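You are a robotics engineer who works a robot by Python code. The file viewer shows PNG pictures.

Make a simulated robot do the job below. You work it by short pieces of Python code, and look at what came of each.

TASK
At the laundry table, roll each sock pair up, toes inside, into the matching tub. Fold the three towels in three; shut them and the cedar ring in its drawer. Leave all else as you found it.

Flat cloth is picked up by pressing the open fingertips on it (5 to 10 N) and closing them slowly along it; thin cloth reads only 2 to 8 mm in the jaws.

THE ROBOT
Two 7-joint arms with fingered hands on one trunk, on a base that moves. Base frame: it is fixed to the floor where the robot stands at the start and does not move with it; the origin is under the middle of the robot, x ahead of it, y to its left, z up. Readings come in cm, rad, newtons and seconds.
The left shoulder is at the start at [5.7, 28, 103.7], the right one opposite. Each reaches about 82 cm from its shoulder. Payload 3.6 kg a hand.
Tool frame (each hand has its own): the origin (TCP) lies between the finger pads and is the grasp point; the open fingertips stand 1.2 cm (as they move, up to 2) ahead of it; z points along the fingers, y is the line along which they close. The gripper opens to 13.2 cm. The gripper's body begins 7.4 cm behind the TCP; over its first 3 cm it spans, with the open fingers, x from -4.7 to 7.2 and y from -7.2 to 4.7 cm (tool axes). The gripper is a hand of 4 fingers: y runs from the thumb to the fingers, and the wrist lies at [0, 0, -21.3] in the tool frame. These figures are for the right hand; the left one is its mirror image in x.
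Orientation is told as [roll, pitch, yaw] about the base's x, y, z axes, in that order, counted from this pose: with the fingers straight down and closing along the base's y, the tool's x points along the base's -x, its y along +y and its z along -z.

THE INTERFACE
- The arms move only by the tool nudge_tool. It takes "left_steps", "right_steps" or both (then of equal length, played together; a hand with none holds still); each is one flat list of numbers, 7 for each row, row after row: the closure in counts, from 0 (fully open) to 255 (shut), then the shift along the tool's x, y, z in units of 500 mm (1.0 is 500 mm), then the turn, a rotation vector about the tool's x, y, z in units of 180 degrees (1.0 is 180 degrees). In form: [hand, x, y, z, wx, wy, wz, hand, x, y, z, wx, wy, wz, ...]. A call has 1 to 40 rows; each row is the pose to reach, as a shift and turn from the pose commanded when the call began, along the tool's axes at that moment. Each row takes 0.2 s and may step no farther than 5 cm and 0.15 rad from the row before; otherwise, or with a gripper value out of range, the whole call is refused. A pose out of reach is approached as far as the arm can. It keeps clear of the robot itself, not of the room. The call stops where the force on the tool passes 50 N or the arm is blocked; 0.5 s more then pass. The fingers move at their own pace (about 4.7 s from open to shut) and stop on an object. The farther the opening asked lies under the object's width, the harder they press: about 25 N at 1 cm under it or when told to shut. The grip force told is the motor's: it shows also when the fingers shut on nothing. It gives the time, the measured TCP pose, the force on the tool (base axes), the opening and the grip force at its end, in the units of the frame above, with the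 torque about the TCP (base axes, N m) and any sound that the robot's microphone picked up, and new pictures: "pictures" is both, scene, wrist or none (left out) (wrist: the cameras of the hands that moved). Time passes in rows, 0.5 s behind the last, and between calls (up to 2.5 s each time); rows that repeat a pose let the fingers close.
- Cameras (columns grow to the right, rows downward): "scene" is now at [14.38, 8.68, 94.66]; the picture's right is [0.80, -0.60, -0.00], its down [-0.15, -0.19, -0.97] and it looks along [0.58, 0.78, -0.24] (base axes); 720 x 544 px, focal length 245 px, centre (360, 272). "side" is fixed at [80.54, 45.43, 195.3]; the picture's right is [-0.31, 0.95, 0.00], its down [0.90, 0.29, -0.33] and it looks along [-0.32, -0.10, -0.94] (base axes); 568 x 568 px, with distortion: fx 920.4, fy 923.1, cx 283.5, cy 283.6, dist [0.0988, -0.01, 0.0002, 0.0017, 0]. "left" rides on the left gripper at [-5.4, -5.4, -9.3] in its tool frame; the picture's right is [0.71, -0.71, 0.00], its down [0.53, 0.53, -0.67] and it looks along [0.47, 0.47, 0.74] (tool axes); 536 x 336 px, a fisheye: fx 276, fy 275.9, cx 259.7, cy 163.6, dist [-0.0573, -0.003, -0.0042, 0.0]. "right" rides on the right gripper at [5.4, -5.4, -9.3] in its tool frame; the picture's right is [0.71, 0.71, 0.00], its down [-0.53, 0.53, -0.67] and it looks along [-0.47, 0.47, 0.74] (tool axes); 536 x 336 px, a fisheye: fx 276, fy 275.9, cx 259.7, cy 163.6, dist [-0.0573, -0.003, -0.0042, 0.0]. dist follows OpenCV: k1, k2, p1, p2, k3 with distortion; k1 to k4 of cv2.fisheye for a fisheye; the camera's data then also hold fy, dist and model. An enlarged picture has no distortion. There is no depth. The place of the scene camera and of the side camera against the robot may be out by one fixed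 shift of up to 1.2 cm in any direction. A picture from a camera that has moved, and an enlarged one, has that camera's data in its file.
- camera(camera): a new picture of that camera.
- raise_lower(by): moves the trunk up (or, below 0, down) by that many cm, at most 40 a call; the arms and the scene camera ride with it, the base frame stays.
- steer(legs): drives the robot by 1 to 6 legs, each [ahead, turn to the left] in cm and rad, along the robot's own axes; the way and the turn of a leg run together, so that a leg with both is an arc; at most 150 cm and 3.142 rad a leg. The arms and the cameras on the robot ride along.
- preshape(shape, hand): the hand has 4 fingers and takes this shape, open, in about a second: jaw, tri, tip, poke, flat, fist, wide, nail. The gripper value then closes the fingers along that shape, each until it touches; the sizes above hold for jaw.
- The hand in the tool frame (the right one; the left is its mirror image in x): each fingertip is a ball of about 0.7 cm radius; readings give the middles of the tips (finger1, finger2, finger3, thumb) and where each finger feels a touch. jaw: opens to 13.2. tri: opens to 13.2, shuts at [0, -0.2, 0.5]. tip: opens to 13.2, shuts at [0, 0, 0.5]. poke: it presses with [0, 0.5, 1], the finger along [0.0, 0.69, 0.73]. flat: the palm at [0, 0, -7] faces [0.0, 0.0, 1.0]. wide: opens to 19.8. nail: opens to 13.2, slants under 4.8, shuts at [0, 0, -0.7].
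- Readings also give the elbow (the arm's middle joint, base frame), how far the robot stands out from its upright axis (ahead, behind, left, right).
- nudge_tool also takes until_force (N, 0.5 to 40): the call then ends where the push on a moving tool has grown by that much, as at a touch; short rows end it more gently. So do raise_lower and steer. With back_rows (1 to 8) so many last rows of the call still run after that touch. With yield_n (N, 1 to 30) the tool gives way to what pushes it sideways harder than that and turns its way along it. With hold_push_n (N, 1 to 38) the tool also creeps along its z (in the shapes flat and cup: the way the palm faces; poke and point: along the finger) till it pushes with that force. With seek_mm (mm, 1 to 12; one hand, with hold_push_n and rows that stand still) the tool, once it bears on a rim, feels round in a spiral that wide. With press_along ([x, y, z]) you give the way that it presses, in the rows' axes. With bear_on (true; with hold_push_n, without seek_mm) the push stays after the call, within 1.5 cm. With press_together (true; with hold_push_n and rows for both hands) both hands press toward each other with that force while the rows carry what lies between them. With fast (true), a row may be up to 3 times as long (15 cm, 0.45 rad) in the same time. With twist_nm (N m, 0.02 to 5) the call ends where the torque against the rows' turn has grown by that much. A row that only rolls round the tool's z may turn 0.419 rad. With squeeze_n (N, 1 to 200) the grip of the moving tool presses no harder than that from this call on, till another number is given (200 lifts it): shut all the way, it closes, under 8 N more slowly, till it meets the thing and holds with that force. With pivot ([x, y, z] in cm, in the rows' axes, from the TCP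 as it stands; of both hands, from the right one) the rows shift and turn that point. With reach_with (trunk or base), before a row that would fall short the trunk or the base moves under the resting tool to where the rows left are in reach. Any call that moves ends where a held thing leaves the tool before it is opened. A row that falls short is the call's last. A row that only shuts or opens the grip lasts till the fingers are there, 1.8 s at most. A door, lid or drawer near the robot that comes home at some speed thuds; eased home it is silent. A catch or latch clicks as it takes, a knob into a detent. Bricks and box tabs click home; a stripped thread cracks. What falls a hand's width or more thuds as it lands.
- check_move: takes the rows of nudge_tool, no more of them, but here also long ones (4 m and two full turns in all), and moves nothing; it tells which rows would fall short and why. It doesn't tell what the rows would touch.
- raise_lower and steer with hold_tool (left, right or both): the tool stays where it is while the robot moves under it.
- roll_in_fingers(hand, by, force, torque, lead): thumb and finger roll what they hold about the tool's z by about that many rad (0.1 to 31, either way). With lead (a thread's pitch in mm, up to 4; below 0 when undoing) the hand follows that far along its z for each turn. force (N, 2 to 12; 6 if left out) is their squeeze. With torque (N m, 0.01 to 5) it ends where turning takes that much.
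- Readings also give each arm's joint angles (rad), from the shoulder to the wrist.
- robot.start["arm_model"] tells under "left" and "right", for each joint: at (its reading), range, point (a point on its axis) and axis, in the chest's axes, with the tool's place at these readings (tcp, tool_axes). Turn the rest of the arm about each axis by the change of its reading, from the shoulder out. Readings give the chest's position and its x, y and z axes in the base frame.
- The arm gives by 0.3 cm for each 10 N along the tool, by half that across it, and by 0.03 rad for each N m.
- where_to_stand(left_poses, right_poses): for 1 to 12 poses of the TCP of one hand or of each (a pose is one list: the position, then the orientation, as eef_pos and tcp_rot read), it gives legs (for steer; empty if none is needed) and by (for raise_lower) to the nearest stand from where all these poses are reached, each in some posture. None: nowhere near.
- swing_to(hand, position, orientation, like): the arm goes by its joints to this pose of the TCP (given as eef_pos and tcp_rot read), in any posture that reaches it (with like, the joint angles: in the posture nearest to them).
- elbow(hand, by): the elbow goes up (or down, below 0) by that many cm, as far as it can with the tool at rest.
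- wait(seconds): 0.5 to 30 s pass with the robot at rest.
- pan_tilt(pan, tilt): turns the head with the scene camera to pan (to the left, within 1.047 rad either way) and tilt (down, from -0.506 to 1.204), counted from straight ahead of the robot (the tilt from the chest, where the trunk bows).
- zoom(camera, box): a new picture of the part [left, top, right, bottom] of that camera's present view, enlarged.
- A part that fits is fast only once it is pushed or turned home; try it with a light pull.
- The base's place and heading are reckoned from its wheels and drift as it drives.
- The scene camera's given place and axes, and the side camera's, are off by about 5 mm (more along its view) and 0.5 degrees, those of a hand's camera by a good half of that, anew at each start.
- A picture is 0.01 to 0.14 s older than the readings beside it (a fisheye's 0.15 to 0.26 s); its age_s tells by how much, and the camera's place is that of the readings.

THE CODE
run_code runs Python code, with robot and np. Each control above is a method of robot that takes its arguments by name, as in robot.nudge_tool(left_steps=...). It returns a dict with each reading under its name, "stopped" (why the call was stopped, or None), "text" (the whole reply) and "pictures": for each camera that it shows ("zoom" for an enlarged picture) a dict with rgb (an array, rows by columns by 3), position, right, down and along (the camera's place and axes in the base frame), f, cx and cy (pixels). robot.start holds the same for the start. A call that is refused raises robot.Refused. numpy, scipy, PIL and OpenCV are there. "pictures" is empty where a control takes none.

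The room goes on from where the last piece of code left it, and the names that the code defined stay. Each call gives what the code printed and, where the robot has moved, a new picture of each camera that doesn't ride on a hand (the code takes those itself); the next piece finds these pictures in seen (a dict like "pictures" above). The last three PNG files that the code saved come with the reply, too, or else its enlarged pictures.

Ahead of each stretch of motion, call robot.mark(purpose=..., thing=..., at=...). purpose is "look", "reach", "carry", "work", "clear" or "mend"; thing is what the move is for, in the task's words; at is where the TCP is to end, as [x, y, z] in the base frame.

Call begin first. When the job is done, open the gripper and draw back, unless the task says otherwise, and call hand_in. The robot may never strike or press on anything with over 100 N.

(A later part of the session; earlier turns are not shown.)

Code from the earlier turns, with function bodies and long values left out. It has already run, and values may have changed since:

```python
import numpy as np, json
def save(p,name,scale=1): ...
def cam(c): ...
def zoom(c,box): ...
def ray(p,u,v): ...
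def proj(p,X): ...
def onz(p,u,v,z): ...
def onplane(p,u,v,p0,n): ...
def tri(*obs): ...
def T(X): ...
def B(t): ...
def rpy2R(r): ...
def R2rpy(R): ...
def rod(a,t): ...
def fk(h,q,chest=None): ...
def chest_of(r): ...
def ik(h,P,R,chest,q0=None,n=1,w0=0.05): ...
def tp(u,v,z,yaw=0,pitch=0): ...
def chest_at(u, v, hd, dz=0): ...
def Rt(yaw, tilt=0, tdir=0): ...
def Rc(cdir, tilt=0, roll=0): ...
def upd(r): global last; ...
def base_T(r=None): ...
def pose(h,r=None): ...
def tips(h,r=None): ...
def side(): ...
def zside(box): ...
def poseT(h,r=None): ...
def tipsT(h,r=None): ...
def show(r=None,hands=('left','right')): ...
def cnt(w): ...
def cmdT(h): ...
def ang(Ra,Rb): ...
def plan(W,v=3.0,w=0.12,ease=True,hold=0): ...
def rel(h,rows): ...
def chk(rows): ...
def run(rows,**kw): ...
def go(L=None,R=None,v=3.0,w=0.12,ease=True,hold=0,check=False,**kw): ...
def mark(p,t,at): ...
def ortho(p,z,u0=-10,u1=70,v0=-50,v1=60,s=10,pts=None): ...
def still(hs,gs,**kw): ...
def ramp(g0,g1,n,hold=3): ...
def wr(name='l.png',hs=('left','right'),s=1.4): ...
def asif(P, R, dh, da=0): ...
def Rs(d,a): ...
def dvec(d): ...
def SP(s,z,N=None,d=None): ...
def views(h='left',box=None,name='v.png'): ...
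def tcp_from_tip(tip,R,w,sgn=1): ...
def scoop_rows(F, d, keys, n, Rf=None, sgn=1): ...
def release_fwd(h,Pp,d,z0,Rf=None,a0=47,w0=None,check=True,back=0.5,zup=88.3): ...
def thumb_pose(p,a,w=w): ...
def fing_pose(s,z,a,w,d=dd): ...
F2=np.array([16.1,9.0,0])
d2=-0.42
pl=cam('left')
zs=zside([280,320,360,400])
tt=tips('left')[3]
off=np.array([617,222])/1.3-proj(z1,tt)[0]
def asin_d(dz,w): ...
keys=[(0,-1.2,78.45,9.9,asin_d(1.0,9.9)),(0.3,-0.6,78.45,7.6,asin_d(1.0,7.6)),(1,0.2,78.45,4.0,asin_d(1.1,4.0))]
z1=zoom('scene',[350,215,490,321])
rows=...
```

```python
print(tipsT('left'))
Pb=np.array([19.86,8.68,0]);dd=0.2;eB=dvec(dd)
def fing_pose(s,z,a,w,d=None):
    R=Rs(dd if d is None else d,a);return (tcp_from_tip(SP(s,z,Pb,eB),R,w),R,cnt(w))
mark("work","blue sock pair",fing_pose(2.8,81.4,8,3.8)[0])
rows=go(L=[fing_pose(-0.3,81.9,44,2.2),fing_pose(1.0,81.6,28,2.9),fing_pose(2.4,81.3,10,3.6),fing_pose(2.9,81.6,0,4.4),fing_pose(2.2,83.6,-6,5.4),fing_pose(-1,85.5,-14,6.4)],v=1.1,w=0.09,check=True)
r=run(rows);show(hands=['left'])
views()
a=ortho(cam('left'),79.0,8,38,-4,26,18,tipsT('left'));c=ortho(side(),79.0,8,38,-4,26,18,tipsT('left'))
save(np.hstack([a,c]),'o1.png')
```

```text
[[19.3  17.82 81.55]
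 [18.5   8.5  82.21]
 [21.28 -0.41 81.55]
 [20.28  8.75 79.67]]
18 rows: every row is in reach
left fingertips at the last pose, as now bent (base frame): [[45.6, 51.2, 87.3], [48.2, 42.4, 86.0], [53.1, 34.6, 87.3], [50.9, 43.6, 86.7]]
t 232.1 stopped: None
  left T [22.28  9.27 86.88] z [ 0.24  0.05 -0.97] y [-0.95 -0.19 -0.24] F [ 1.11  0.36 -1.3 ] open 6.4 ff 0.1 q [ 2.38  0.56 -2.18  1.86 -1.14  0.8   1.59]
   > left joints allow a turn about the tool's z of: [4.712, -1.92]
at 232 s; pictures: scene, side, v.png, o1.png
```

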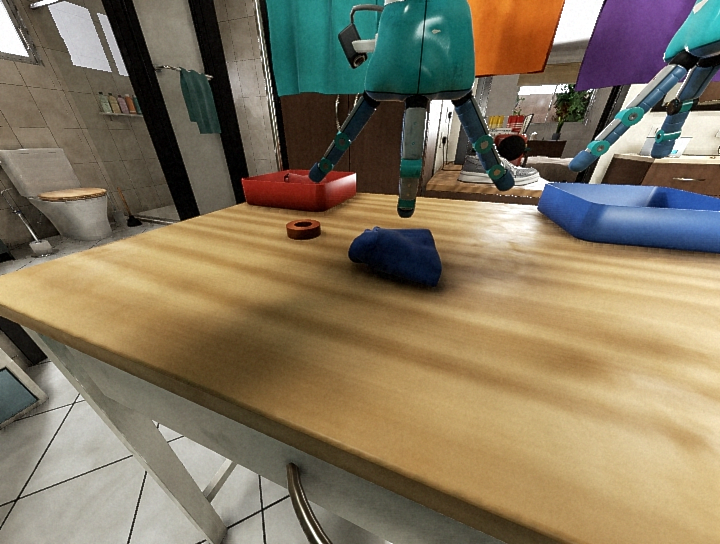

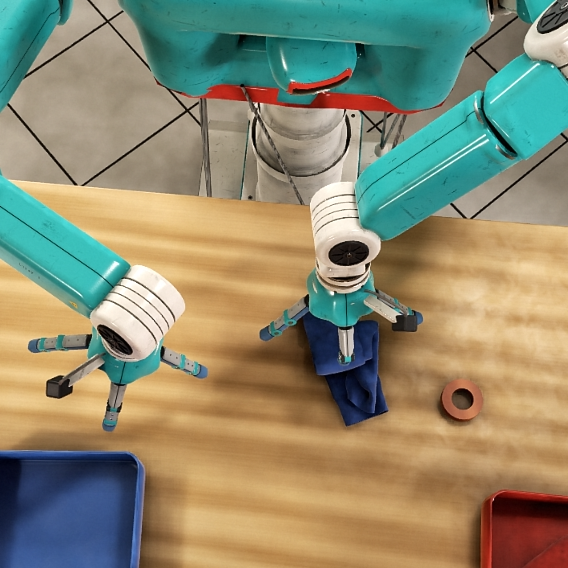

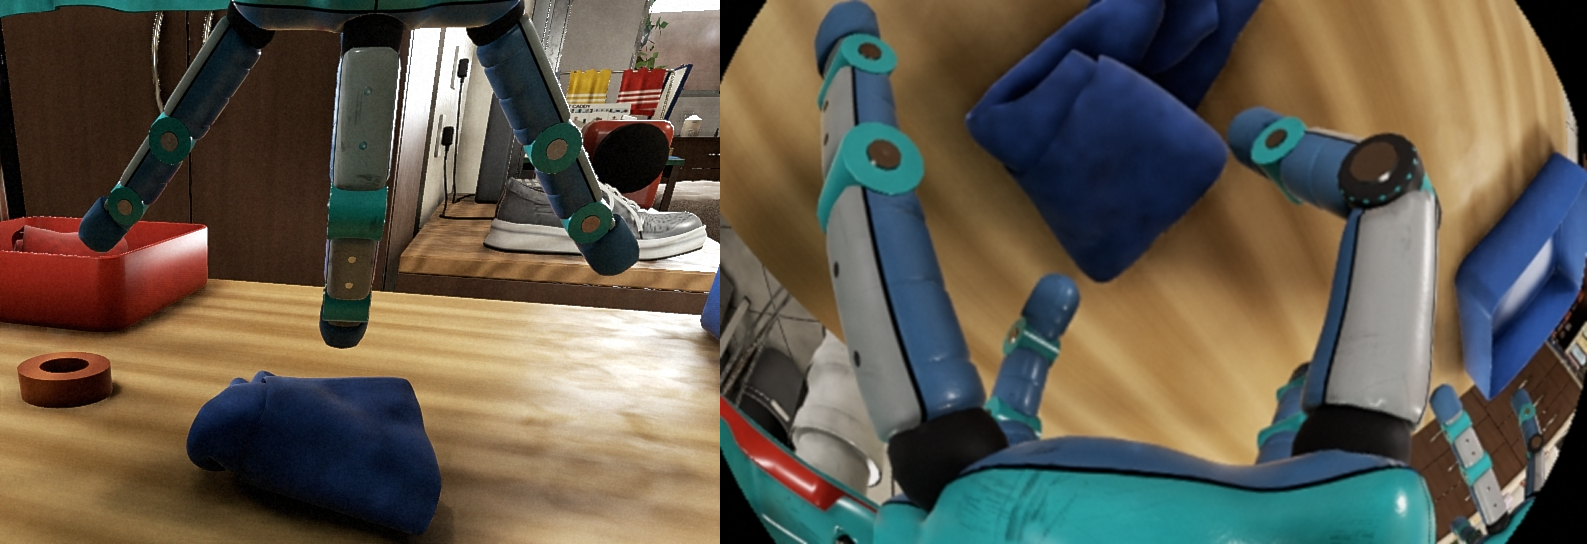

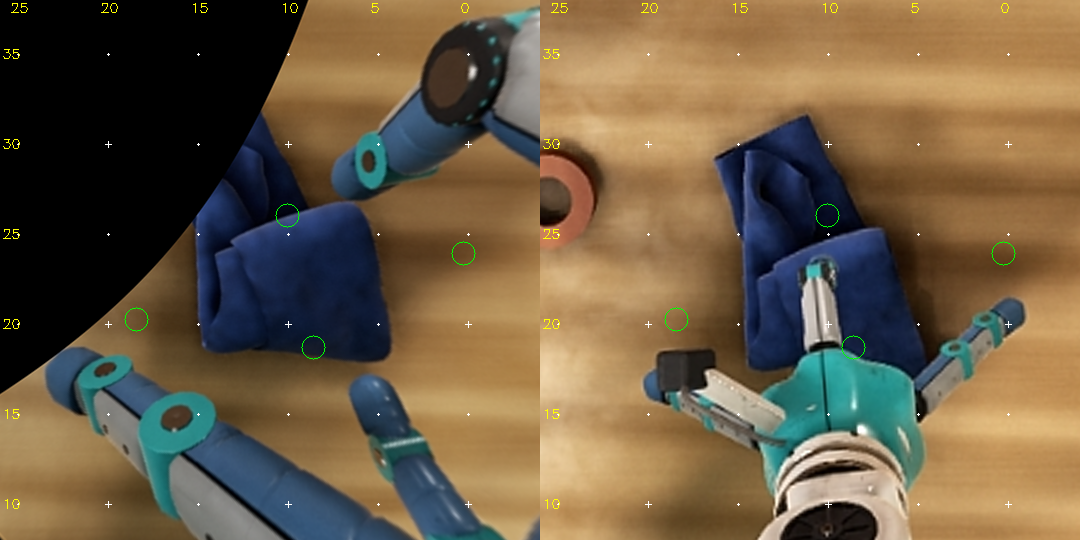

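```python
F3=np.array([18.3,9.3,0]);d3=0.17
R=Rs(d3,-10);P=tcp_from_tip(SP(-1.2,78.5,F3,dvec(d3)),R,8.5)
mark("reach","blue sock pair",P)
r=go(L=[(P+[0,0,4.0],R,cnt(8.5)),(P+[0,0,0.0],)],v=1.4)
keys=[(0,-1.2,78.48,8.5,-10),(0.5,0.0,78.45,5.7,asin_d(1.7,5.7)),(1,1.0,78.6,2.8,asin_d(1.8,2.8))]
rows=scoop_rows(F3,d3,keys,13);rows+=[rows[-1]]
mark("work","blue sock pair",rows[-1][0])
r=run({'left':rows},squeeze_n=8);show(hands=['left']);print(tipsT('left'))
views(name='v0.png')
```

```text
t 237.3 stopped: None
  left T [20.84  9.72 79.95] z [ 0.44  0.08 -0.9 ] y [-0.88 -0.15 -0.44] F [ 0.53  0.49 -1.6 ] open 2.38 ff 1.6 q [ 2.32  0.41 -2.25  2.04 -1.78  0.73  2.27]
   > left joints allow a turn about the tool's z of: [2.793, -0.873]
[[19.58 17.73 79.78]
 [19.69  9.58 79.05]
 [22.29  1.8  79.85]
 [22.51 10.05 80.4 ]]
at 237 s; pictures: scene, side, v0.png
```

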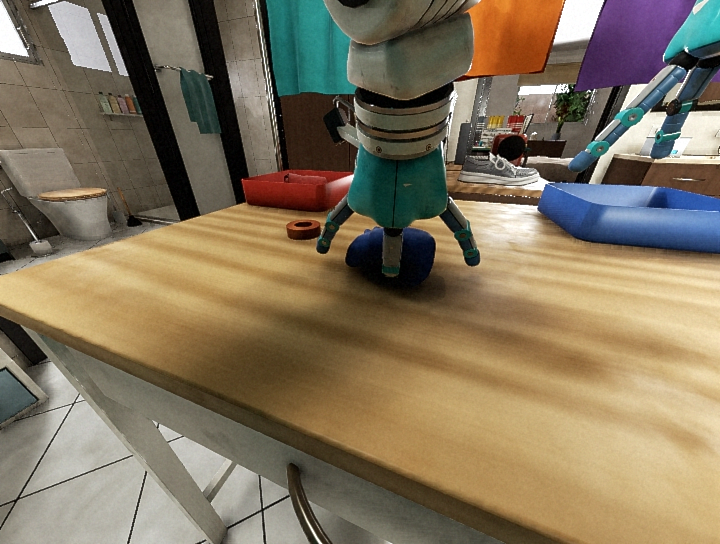

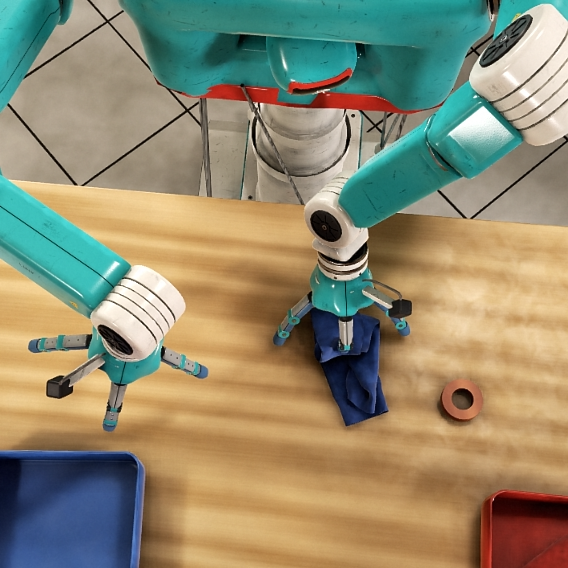

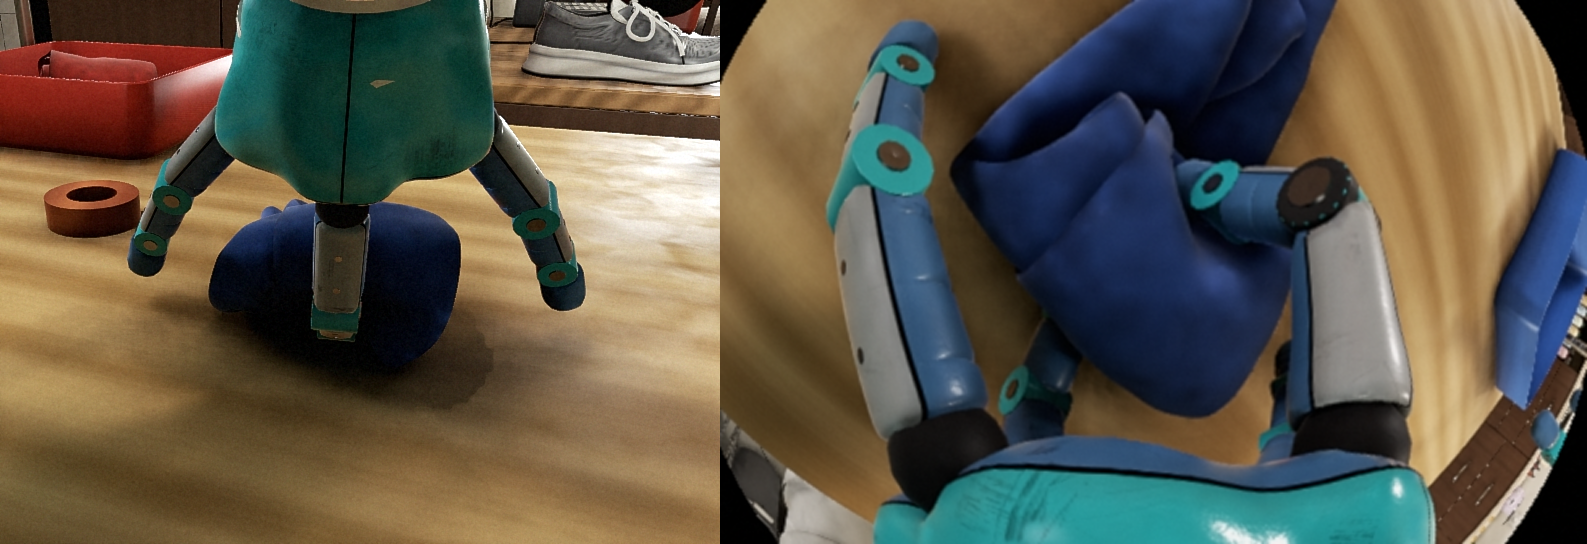

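```python
mark("work","blue sock pair",[21.8,10.6,81.5])
rows=go(L=[([20.2,9.6,80.6],Rs(0.22,-12),cnt(2.1)),([19.0,9.3,81.7],Rs(0.3,14)),([20.2,9.9,82.0],Rs(0.38,40)),([21.8,10.6,81.5],Rs(0.42,53))],v=1.2,w=0.1,check=True)
r=run(rows,squeeze_n=8);show(hands=['left']);print(tipsT('left'))
views(name='v0.png')
Pb=np.array([21.8,10.6,0]);dd=0.42;eB=dvec(dd)
rows=go(L=[fing_pose(-0.3,82.2,44,2.2),fing_pose(1.0,81.9,28,3.0),fing_pose(2.2,81.7,10,3.8),fing_pose(2.6,82.1,0,4.6),fing_pose(1.9,84.0,-6,5.6),fing_pose(-1,86,-14,6.6)],v=1.1,w=0.09,check=True)
r=run(rows);show(hands=['left'])
views()
a=ortho(cam('left'),79.0,8,38,-4,26,18,tipsT('left'));c=ortho(side(),79.0,8,38,-4,26,18,tipsT('left'))
save(np.hstack([a,c]),'o1.png')
```

```text
16 rows: every row is in reach
left fingertips at the last pose, as now bent (base frame): [[43.7, 50.8, 81.4], [47.7, 43.5, 82.4], [53.6, 37.6, 81.4], [49.2, 44.6, 79.8]]
t 240.9 stopped: None
  left T [21.78 10.65 81.36] z [-0.73 -0.32 -0.6 ] y [-0.55 -0.24  0.8 ] F [-0.14 -0.17  0.9 ] open 2.03 ff 0.0 q [ 1.62  0.48 -1.77  0.87 -0.44  1.72  0.96]
   > left joints allow a turn about the tool's z of: [4.189, -2.269]
[[18.62 19.64 81.94]
 [20.38  9.97 82.35]
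 [26.33  2.22 81.91]
 [22.47 10.94 79.64]]
17 rows: every row is in reach
left fingertips at the last pose, as now bent (base frame): [[44.8, 53.3, 88.4], [49.5, 44.8, 86.4], [56.4, 38.0, 88.3], [52.3, 46.9, 87.4]]
t 246.1 stopped: None
  left T [24.28 11.67 87.49] z [ 0.22  0.1  -0.97] y [-0.89 -0.39 -0.24] F [ 0.49 -0.11 -1.1 ] open 6.46 ff 0.1 q [ 2.32  0.62 -2.14  1.79 -1.16  0.92  1.73]
   > left joints allow a turn about the tool's z of: [4.712, -1.571]
at 246 s; pictures: scene, side, v0.png, v.png, o1.png
```

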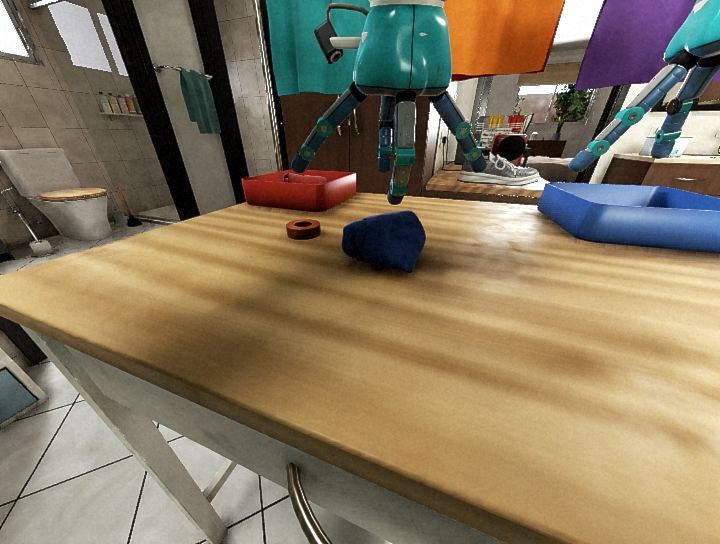

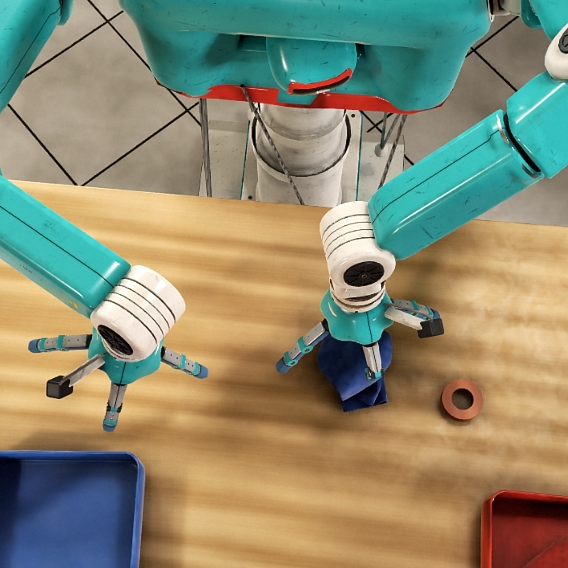

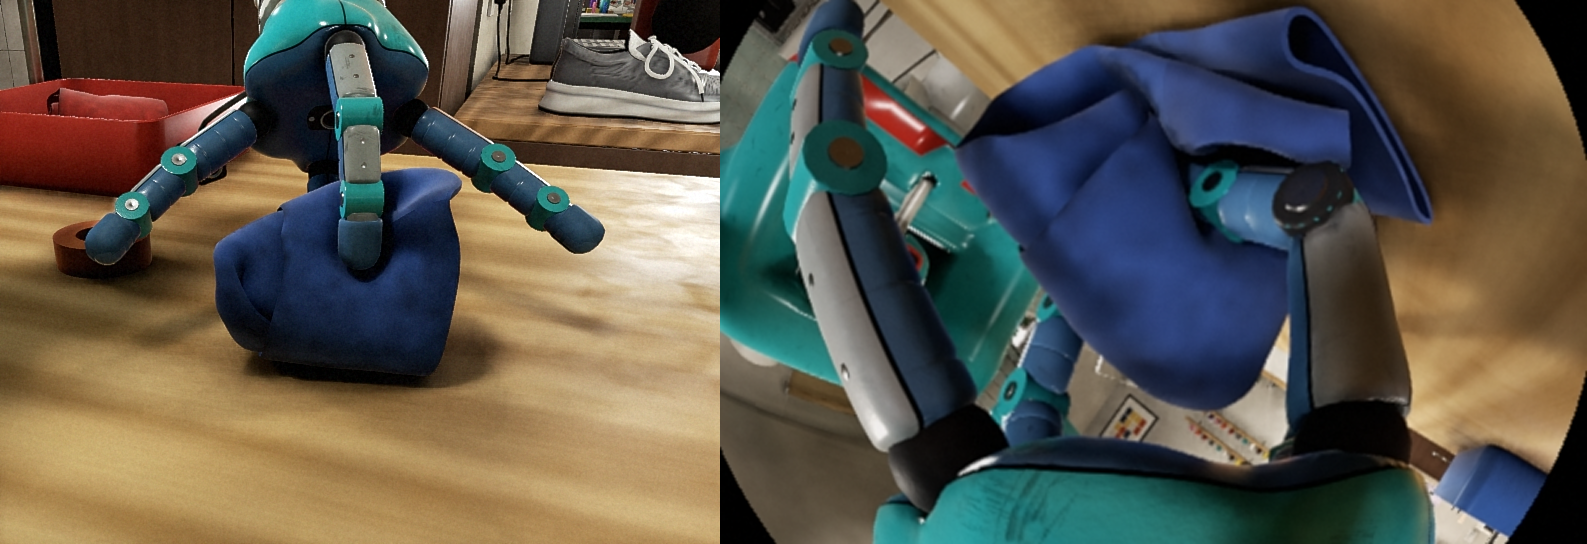

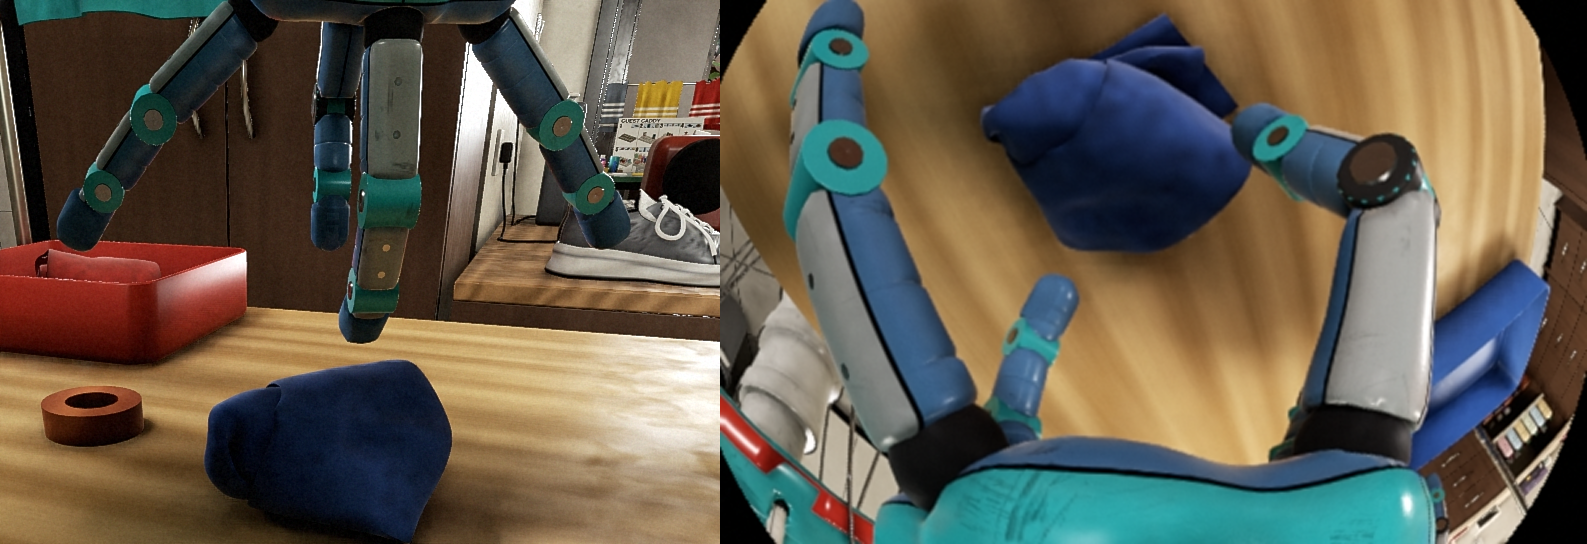

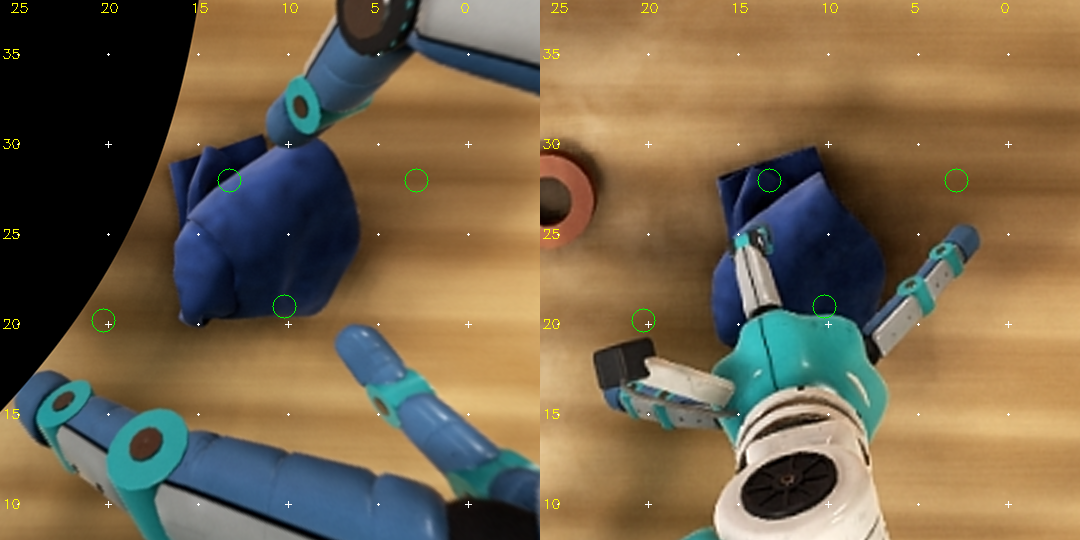

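```python
F4=np.array([20.4,11.0,0]);d4=0.3
R=Rs(d4,-22);P=tcp_from_tip(SP(-1.2,78.5,F4,dvec(d4)),R,8.2)
mark("reach","blue sock pair",P)
r=go(L=[(P+[0,0,4.0],R,cnt(8.2)),(P+[0,0,0.0],)],v=1.4)
keys=[(0,-1.2,78.48,8.2,-22),(0.5,0.1,78.45,5.6,-25),(1,1.2,78.6,3.0,-29)]
rows=scoop_rows(F4,d4,keys,12);rows+=[rows[-1]]
mark("work","blue sock pair",[21.6,10.8,81.6])
r=run({'left':rows},squeeze_n=8);show(hands=['left']);print(tipsT('left'))
views(name='v0.png')
rows=go(L=[([21.3,11.0,80.7],Rs(0.32,-14),cnt(2.3)),([19.0,10.0,81.8],Rs(0.33,13)),([20.0,10.2,82.1],Rs(0.35,40)),([21.6,10.8,81.6],Rs(0.36,53))],v=1.2,w=0.1,check=True)
r=run(rows,squeeze_n=8);show(hands=['left']);print(tipsT('left'))
views()
```

```text
t 251.0 stopped: None
  left T [23.17 11.83 80.04] z [ 0.46  0.14 -0.87] y [-0.84 -0.26 -0.49] F [ 0.55  0.18 -1.3 ] open 2.75 ff 2.2 q [ 2.28  0.44 -2.25  2.   -1.78  0.81  2.32]
   > left joints allow a turn about the tool's z of: [3.491, -0.698]
[[20.85 19.6  79.88]
 [22.24 11.53 79.22]
 [25.52  4.47 79.74]
 [24.68 12.26 80.67]]
16 rows: every row is in reach
left fingertips at the last pose, as now bent (base frame): [[43.7, 51.5, 81.6], [47.3, 43.6, 82.7], [53.4, 37.2, 81.7], [49.0, 44.7, 79.7]]
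t 255.1 stopped: None
  left T [21.62 10.75 81.58] z [-0.74 -0.29 -0.6 ] y [-0.57 -0.21  0.8 ] F [-0.07  0.12  1.  ] open 1.97 ff 0.5 q [ 1.62  0.47 -1.75  0.85 -0.48  1.77  0.94]
   > left joints allow a turn about the tool's z of: [4.189, -2.443]
[[18.84 19.83 82.05]
 [20.27 10.2  82.52]
 [25.39  2.25 82.03]
 [22.1  10.95 79.98]]
at 256 s; pictures: scene, side, v0.png, v.png
```

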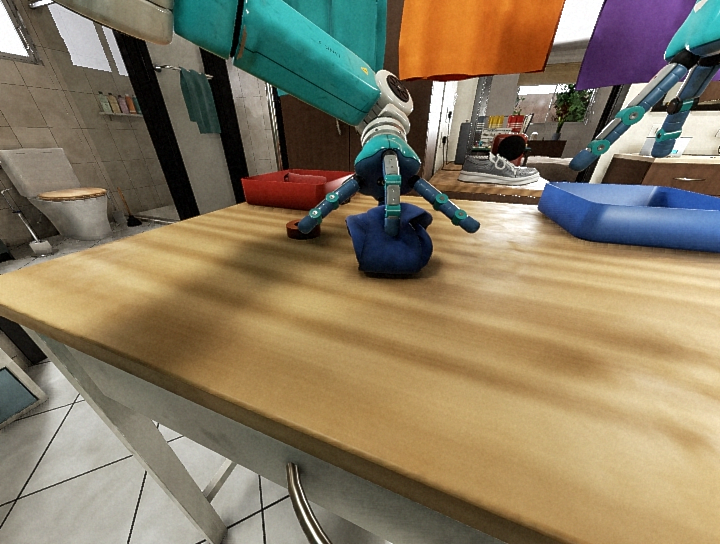

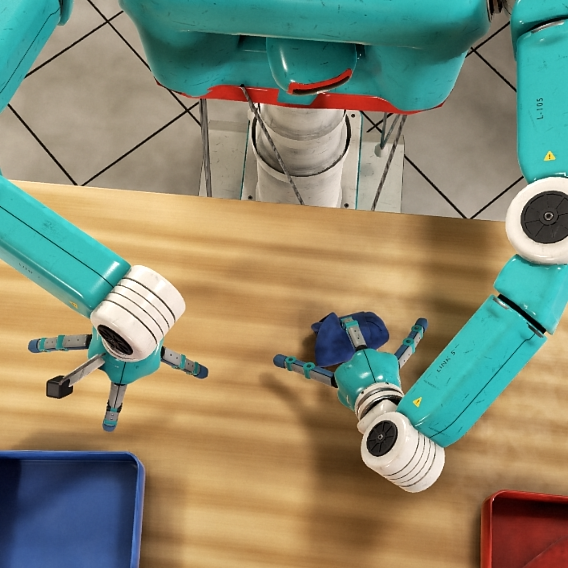

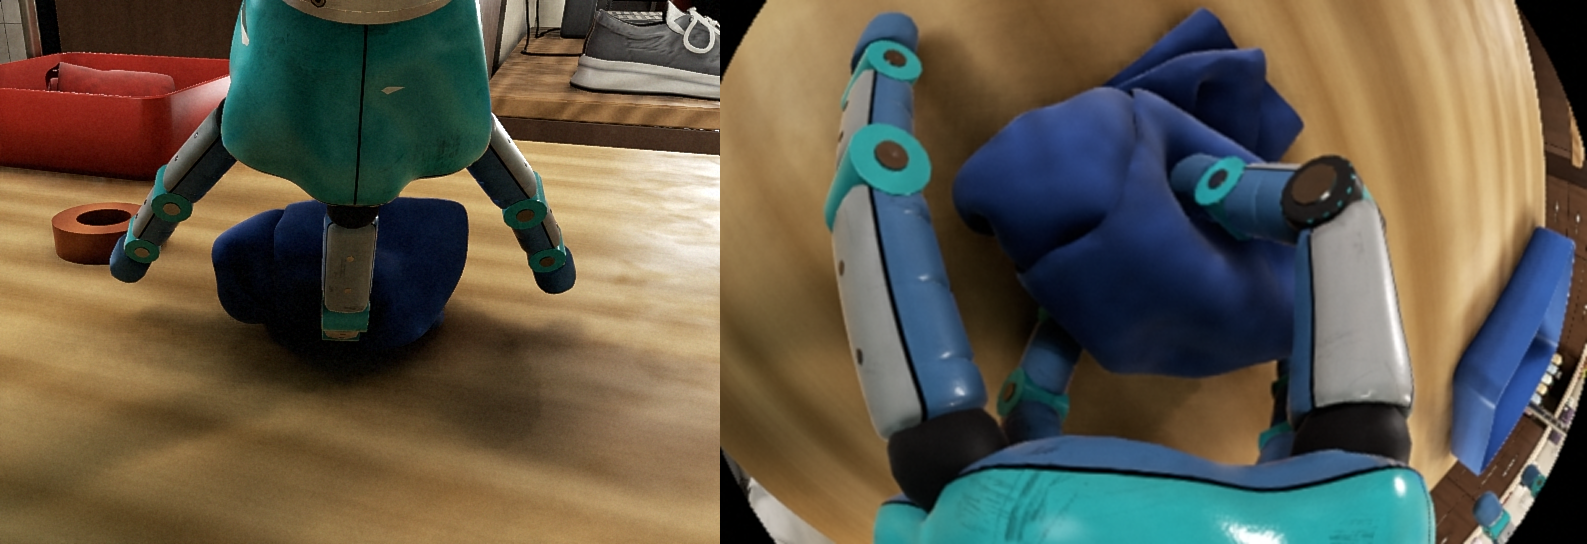

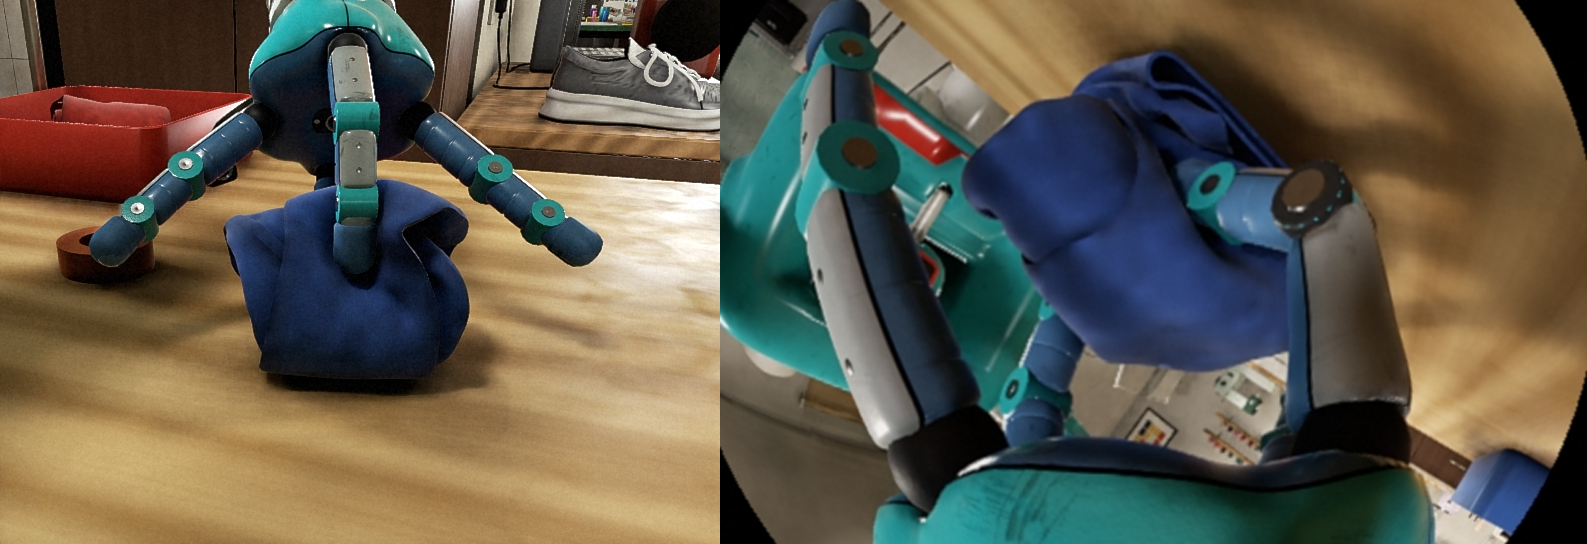

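```python
Pb=np.array([21.6,10.8,0]);dd=0.36;eB=dvec(dd)
mark("clear","blue sock pair",[24,13,88])
rows=go(L=[fing_pose(-0.7,82.3,44,2.3),fing_pose(0.1,82.2,30,3.2),fing_pose(0.6,82.4,14,4.4),fing_pose(0.3,83.3,3,5.6),fing_pose(-0.5,85.5,-4,6.4),fing_pose(-1.5,87,-8,6.8)],v=1.1,w=0.09,check=True)
r=run(rows);show(hands=['left'])
views()
a=ortho(cam('left'),79.0,8,38,-4,26,18,tipsT('left'));c=ortho(side(),79.0,8,38,-4,26,18,tipsT('left'))
save(np.hstack([a,c]),'o1.png')
```

```text
15 rows: every row is in reach
left fingertips at the last pose, as now bent (base frame): [[45.0, 53.5, 88.8], [49.1, 44.8, 87.2], [55.4, 37.9, 88.6], [51.7, 46.6, 87.7]]
t 259.7 stopped: None
  left T [23.85 11.65 87.97] z [ 0.13  0.05 -0.99] y [-0.93 -0.34 -0.14] F [ 0.79  0.33 -0.6 ] open 6.66 ff 0.1 q [ 2.23  0.69 -2.03  1.75 -1.1   1.01  1.57]
   > left joints allow a turn about the tool's z of: [4.712, -1.92]
at 260 s; pictures: scene, side, v.png, o1.png
```

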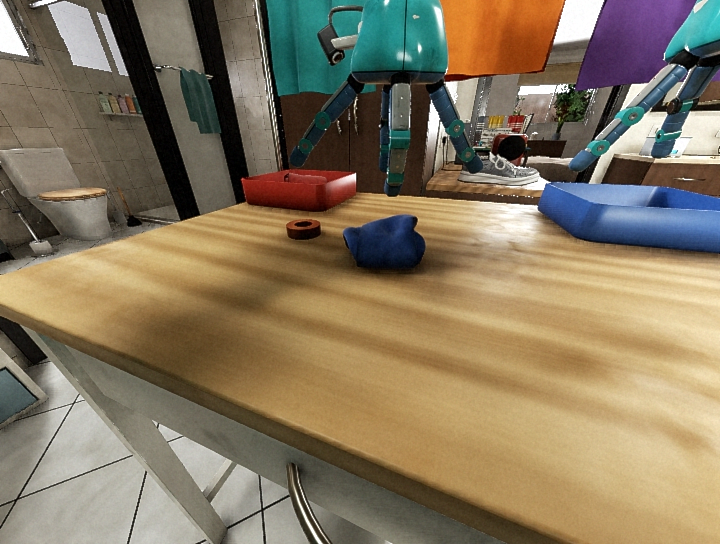

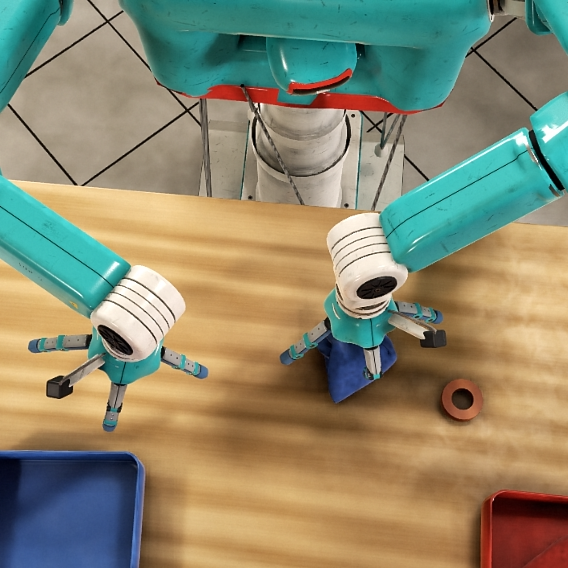

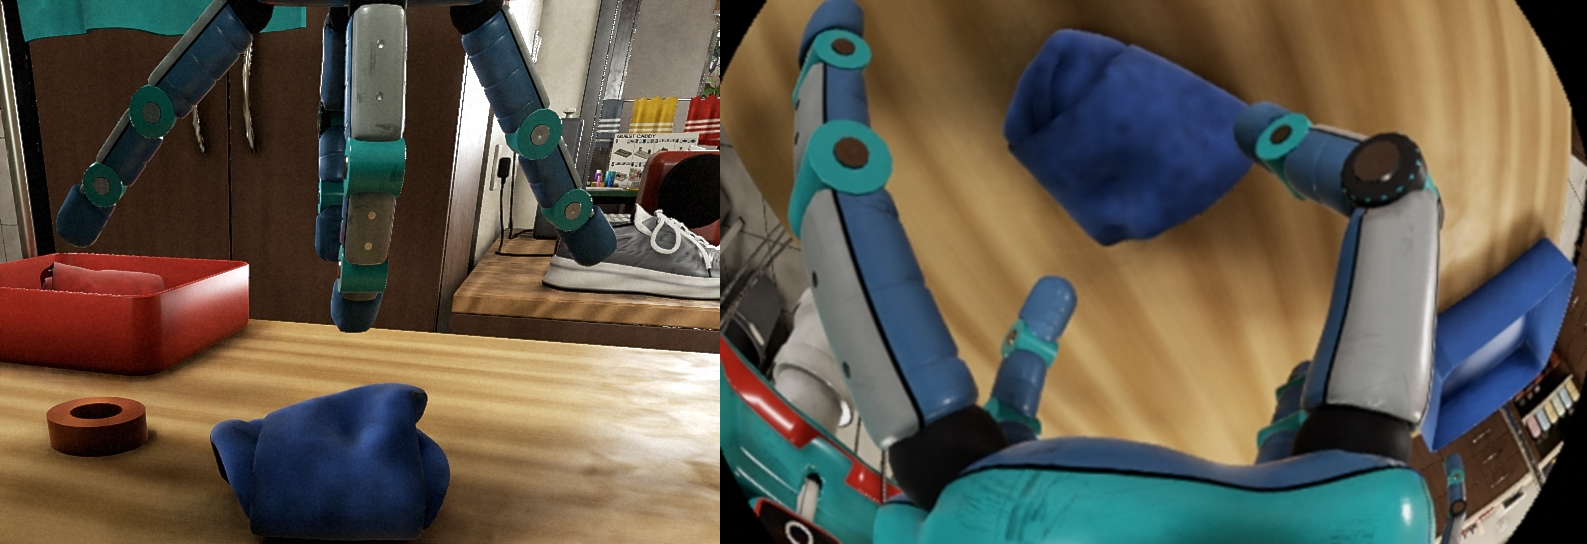

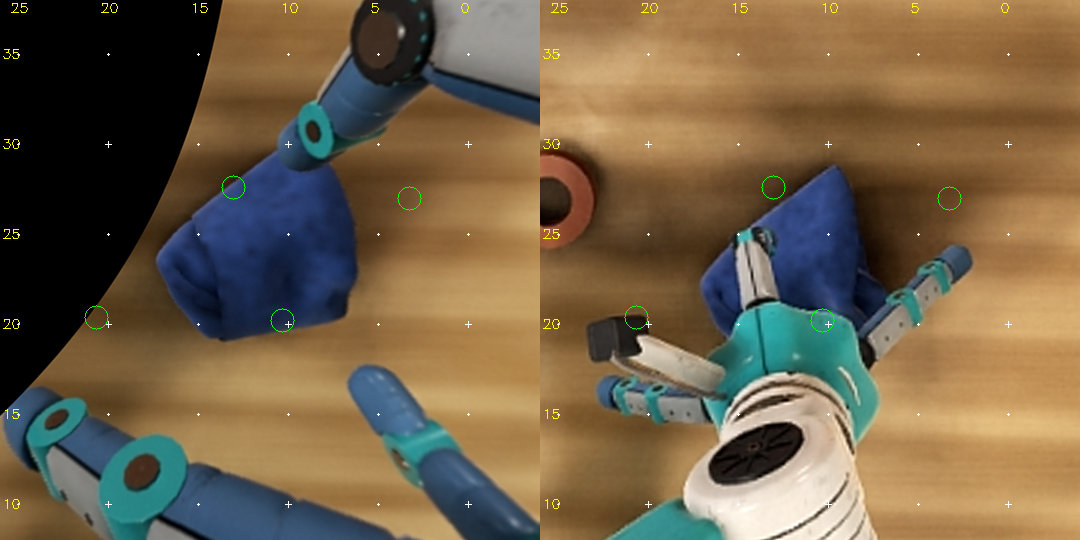

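```python
F5=np.array([19.7,10.7,0]);d5=0.36
R=Rs(d5,-30);P=tcp_from_tip(SP(-1.3,78.7,F5,dvec(d5)),R,8.2)
mark("reach","blue sock pair",P)
rows=go(L=[([25,22,92],Rs(0.25,-14)),([27,31,94],Rs(0.1,-22)),([28,35,95],Rs(0.0,-30)),([28,36,95],)],R=[([25,-9,91],Rs(0.15,-12),cnt(11)),([22,3,89.5],Rs(0.3,-25),cnt(9)),(P+[0,-0.3,4.5],R,cnt(8.2)),(P+[0,0,1.5],)],v=2.6,check=True)
print(chk({'left':[rows['left'][-1]]*4,'right':[rows['right'][-1],(P,R,100),(np.array([51,-19.8,87]),Rs(0.85,-42),200),(np.array([48.6,-22.4,81]),Rs(0.85,-30),200)]}))
```

```text
15 rows: every row is in reach
left fingertips at the last pose, as now bent (base frame): [[46.2, 79.6, 95.8], [45.8, 69.6, 92.5], [50.7, 61.5, 95.3], [52.5, 71.2, 96.5]]
right fingertips at the last pose, as now bent (base frame): [[53.6, 36.9, 83.8], [43.7, 41.9, 78.9], [43.0, 52.9, 83.7], [54.1, 48.9, 86.2]]
right hand would fall short: row 3, 4 (row 3: joint 7 at its end (1 is at the shoulder); short by 11.5 cm and 0.14 rad; another posture of the arm reaches the last pose; with reach_with the robot looks for a place from which the rows are in reach)
left fingertips at the last pose, as now bent (base frame): [[46.2, 79.6, 95.8], [45.8, 69.6, 92.5], [50.7, 61.5, 95.3], [52.5, 71.2, 96.5]]
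right fingertips at the last pose, as now bent (base frame): [[90.4, 13.1, 81.9], [79.4, 12.8, 77.0], [73.6, 22.2, 81.7], [85.3, 23.9, 84.3]]
at 260 s; pictures: scene, side
```

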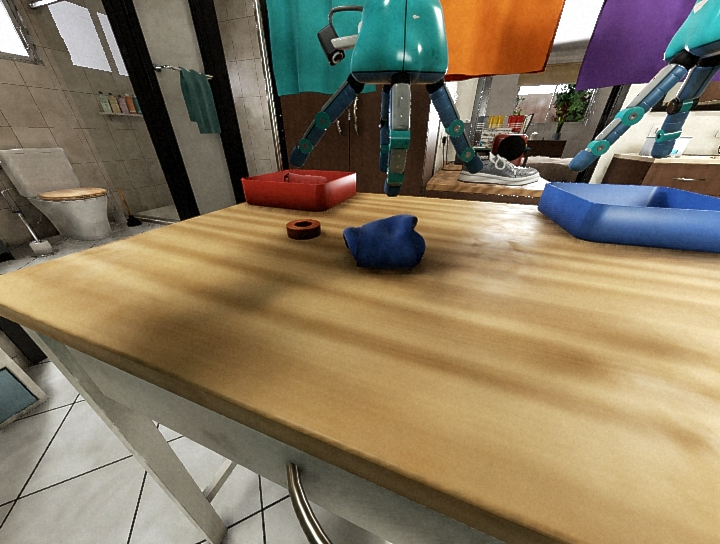

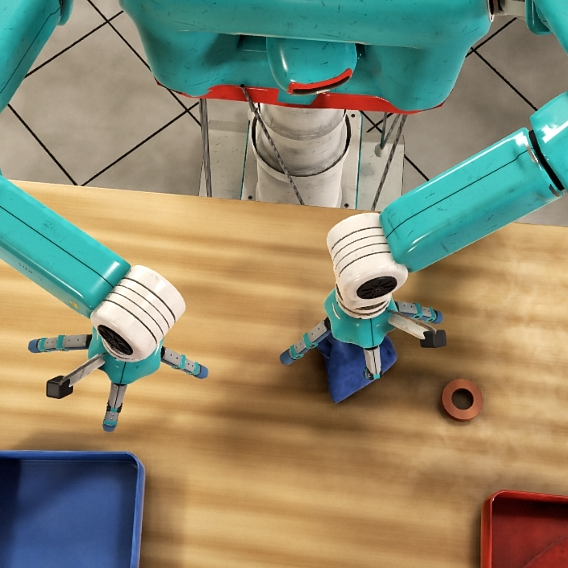

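```python
print(chk({'left':[rows['left'][-1]]*5,'right':[rows['right'][-1],(P,R,100),(np.array([40,-12,90]),Rs(-0.4,-32),200),(np.array([51.2,-24.8,87]),Rs(-0.72,-42),200),(np.array([48.6,-22.3,81]),Rs(-0.72,-30),200)]}).split('\n')[0])
r=run(rows);show()
a=ortho(cam('right'),79.0,8,38,-4,26,18,tipsT('right'))
save(a,'o1.png');views('right')
```

```text
every row is in reach
t 263.3 stopped: None
  left T [28.   36.08 94.99] z [ 0.5  -0.   -0.86] y [-0.86 -0.01 -0.5 ] F [ 0.23  0.56 -2.1 ] open 6.67 ff 0.1 q [ 2.26  1.49 -2.12  2.03 -1.6   0.93  0.96]
  right T [22.07 11.71 82.98] z [ 0.47  0.17 -0.87] y [-0.81 -0.3  -0.5 ] F [ 0.13 -0.34  0.  ] open 8.26 ff 0.0 q [ 1.73  0.26 -1.42  1.64  1.08 -1.34 -1.67]
   > left joints allow a turn about the tool's z of: [3.84, -1.92]
   > right joints allow a turn about the tool's z of: [4.189, -1.396]
at 264 s; pictures: scene, side, o1.png, v.png
```

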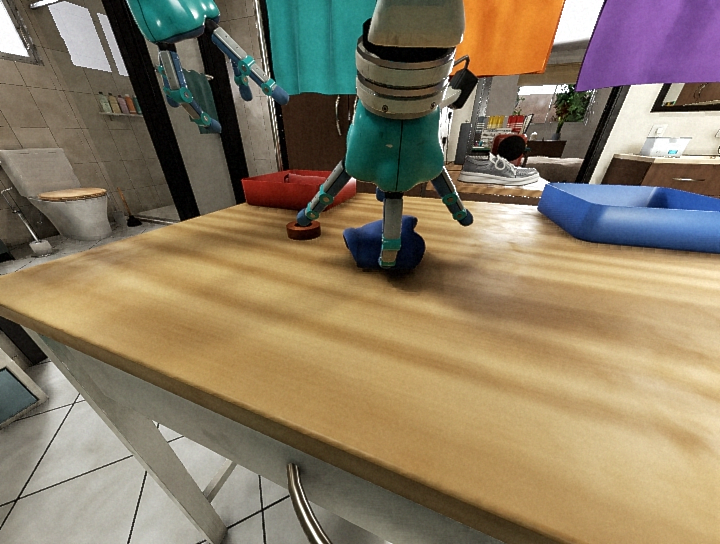

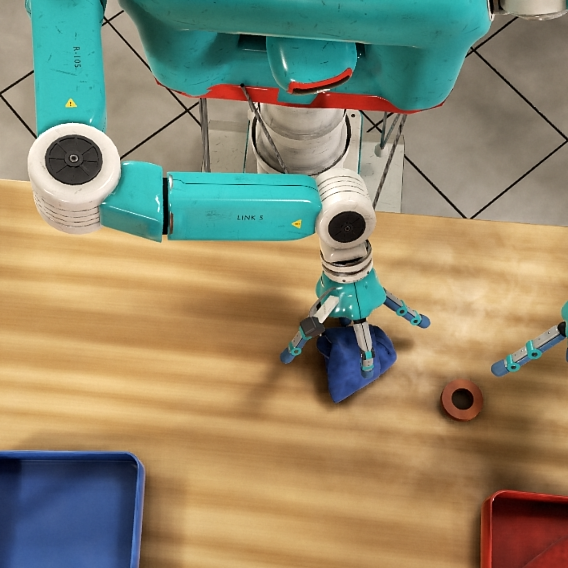

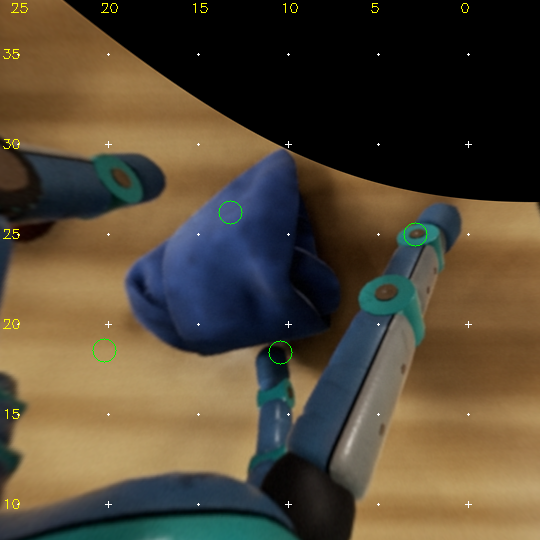

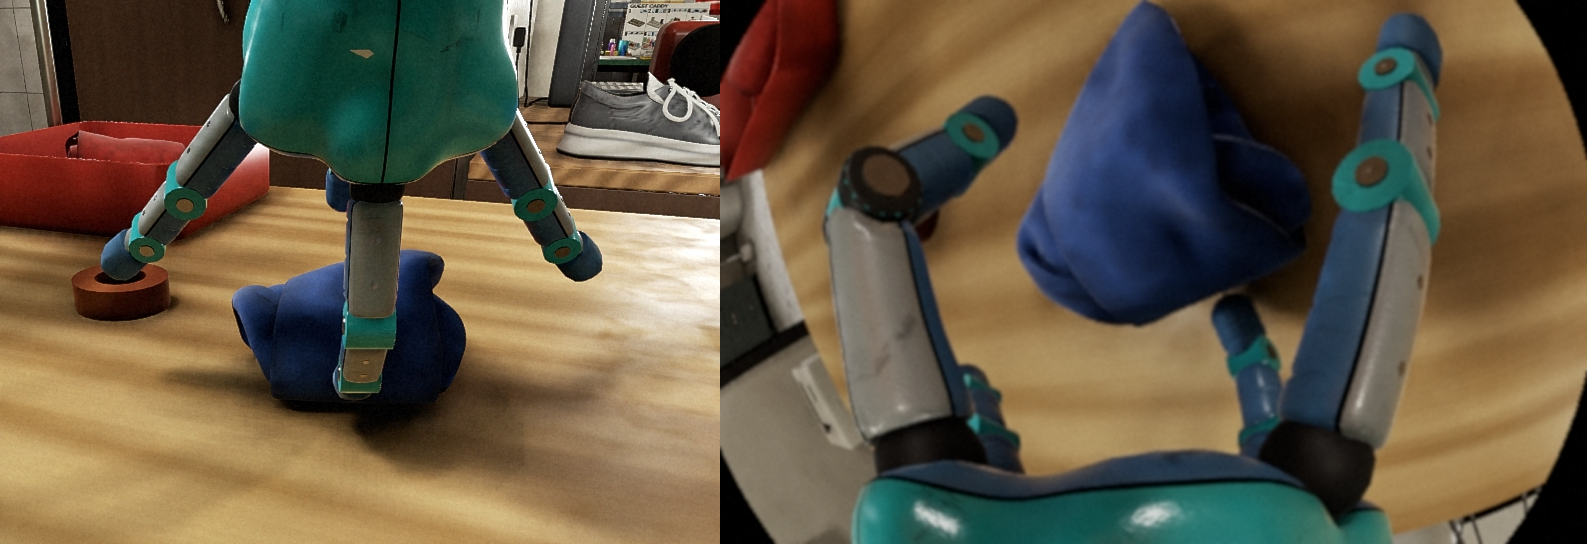

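```python
F5=np.array([19.4,11.1,0]);d5=0.36
keys=[(0,-1.2,80.1,8.2,-30),(0.2,-1.2,78.62,8.2,-30),(0.6,0.6,78.55,5.4,-30),(1,1.7,78.7,2.8,-31)]
rows=scoop_rows(F5,d5,keys,15);rows+=[(rows[-1][0],rows[-1][1],cnt(2.0))]*2
mark("reach","blue sock pair",rows[-1][0])
r=run({'right':rows},squeeze_n=8);show(hands=['right']);print(tipsT('right'))
views('right')
```

```text
t 268.0 stopped: None
  right T [22.32 12.15 80.2 ] z [ 0.48  0.18 -0.86] y [-0.8  -0.31 -0.51] F [ 0.1  -0.43  0.8 ] open 2.27 ff 8.0 q [ 1.68  0.23 -1.47  1.61  1.01 -1.3  -1.65]
   > right joints allow a turn about the tool's z of: [3.84, -1.571]
[[25.23  5.18 79.87]
 [21.66 11.89 79.44]
 [19.86 19.34 79.93]
 [23.89 12.76 80.68]]
at 268 s; pictures: scene, side, v.png
```

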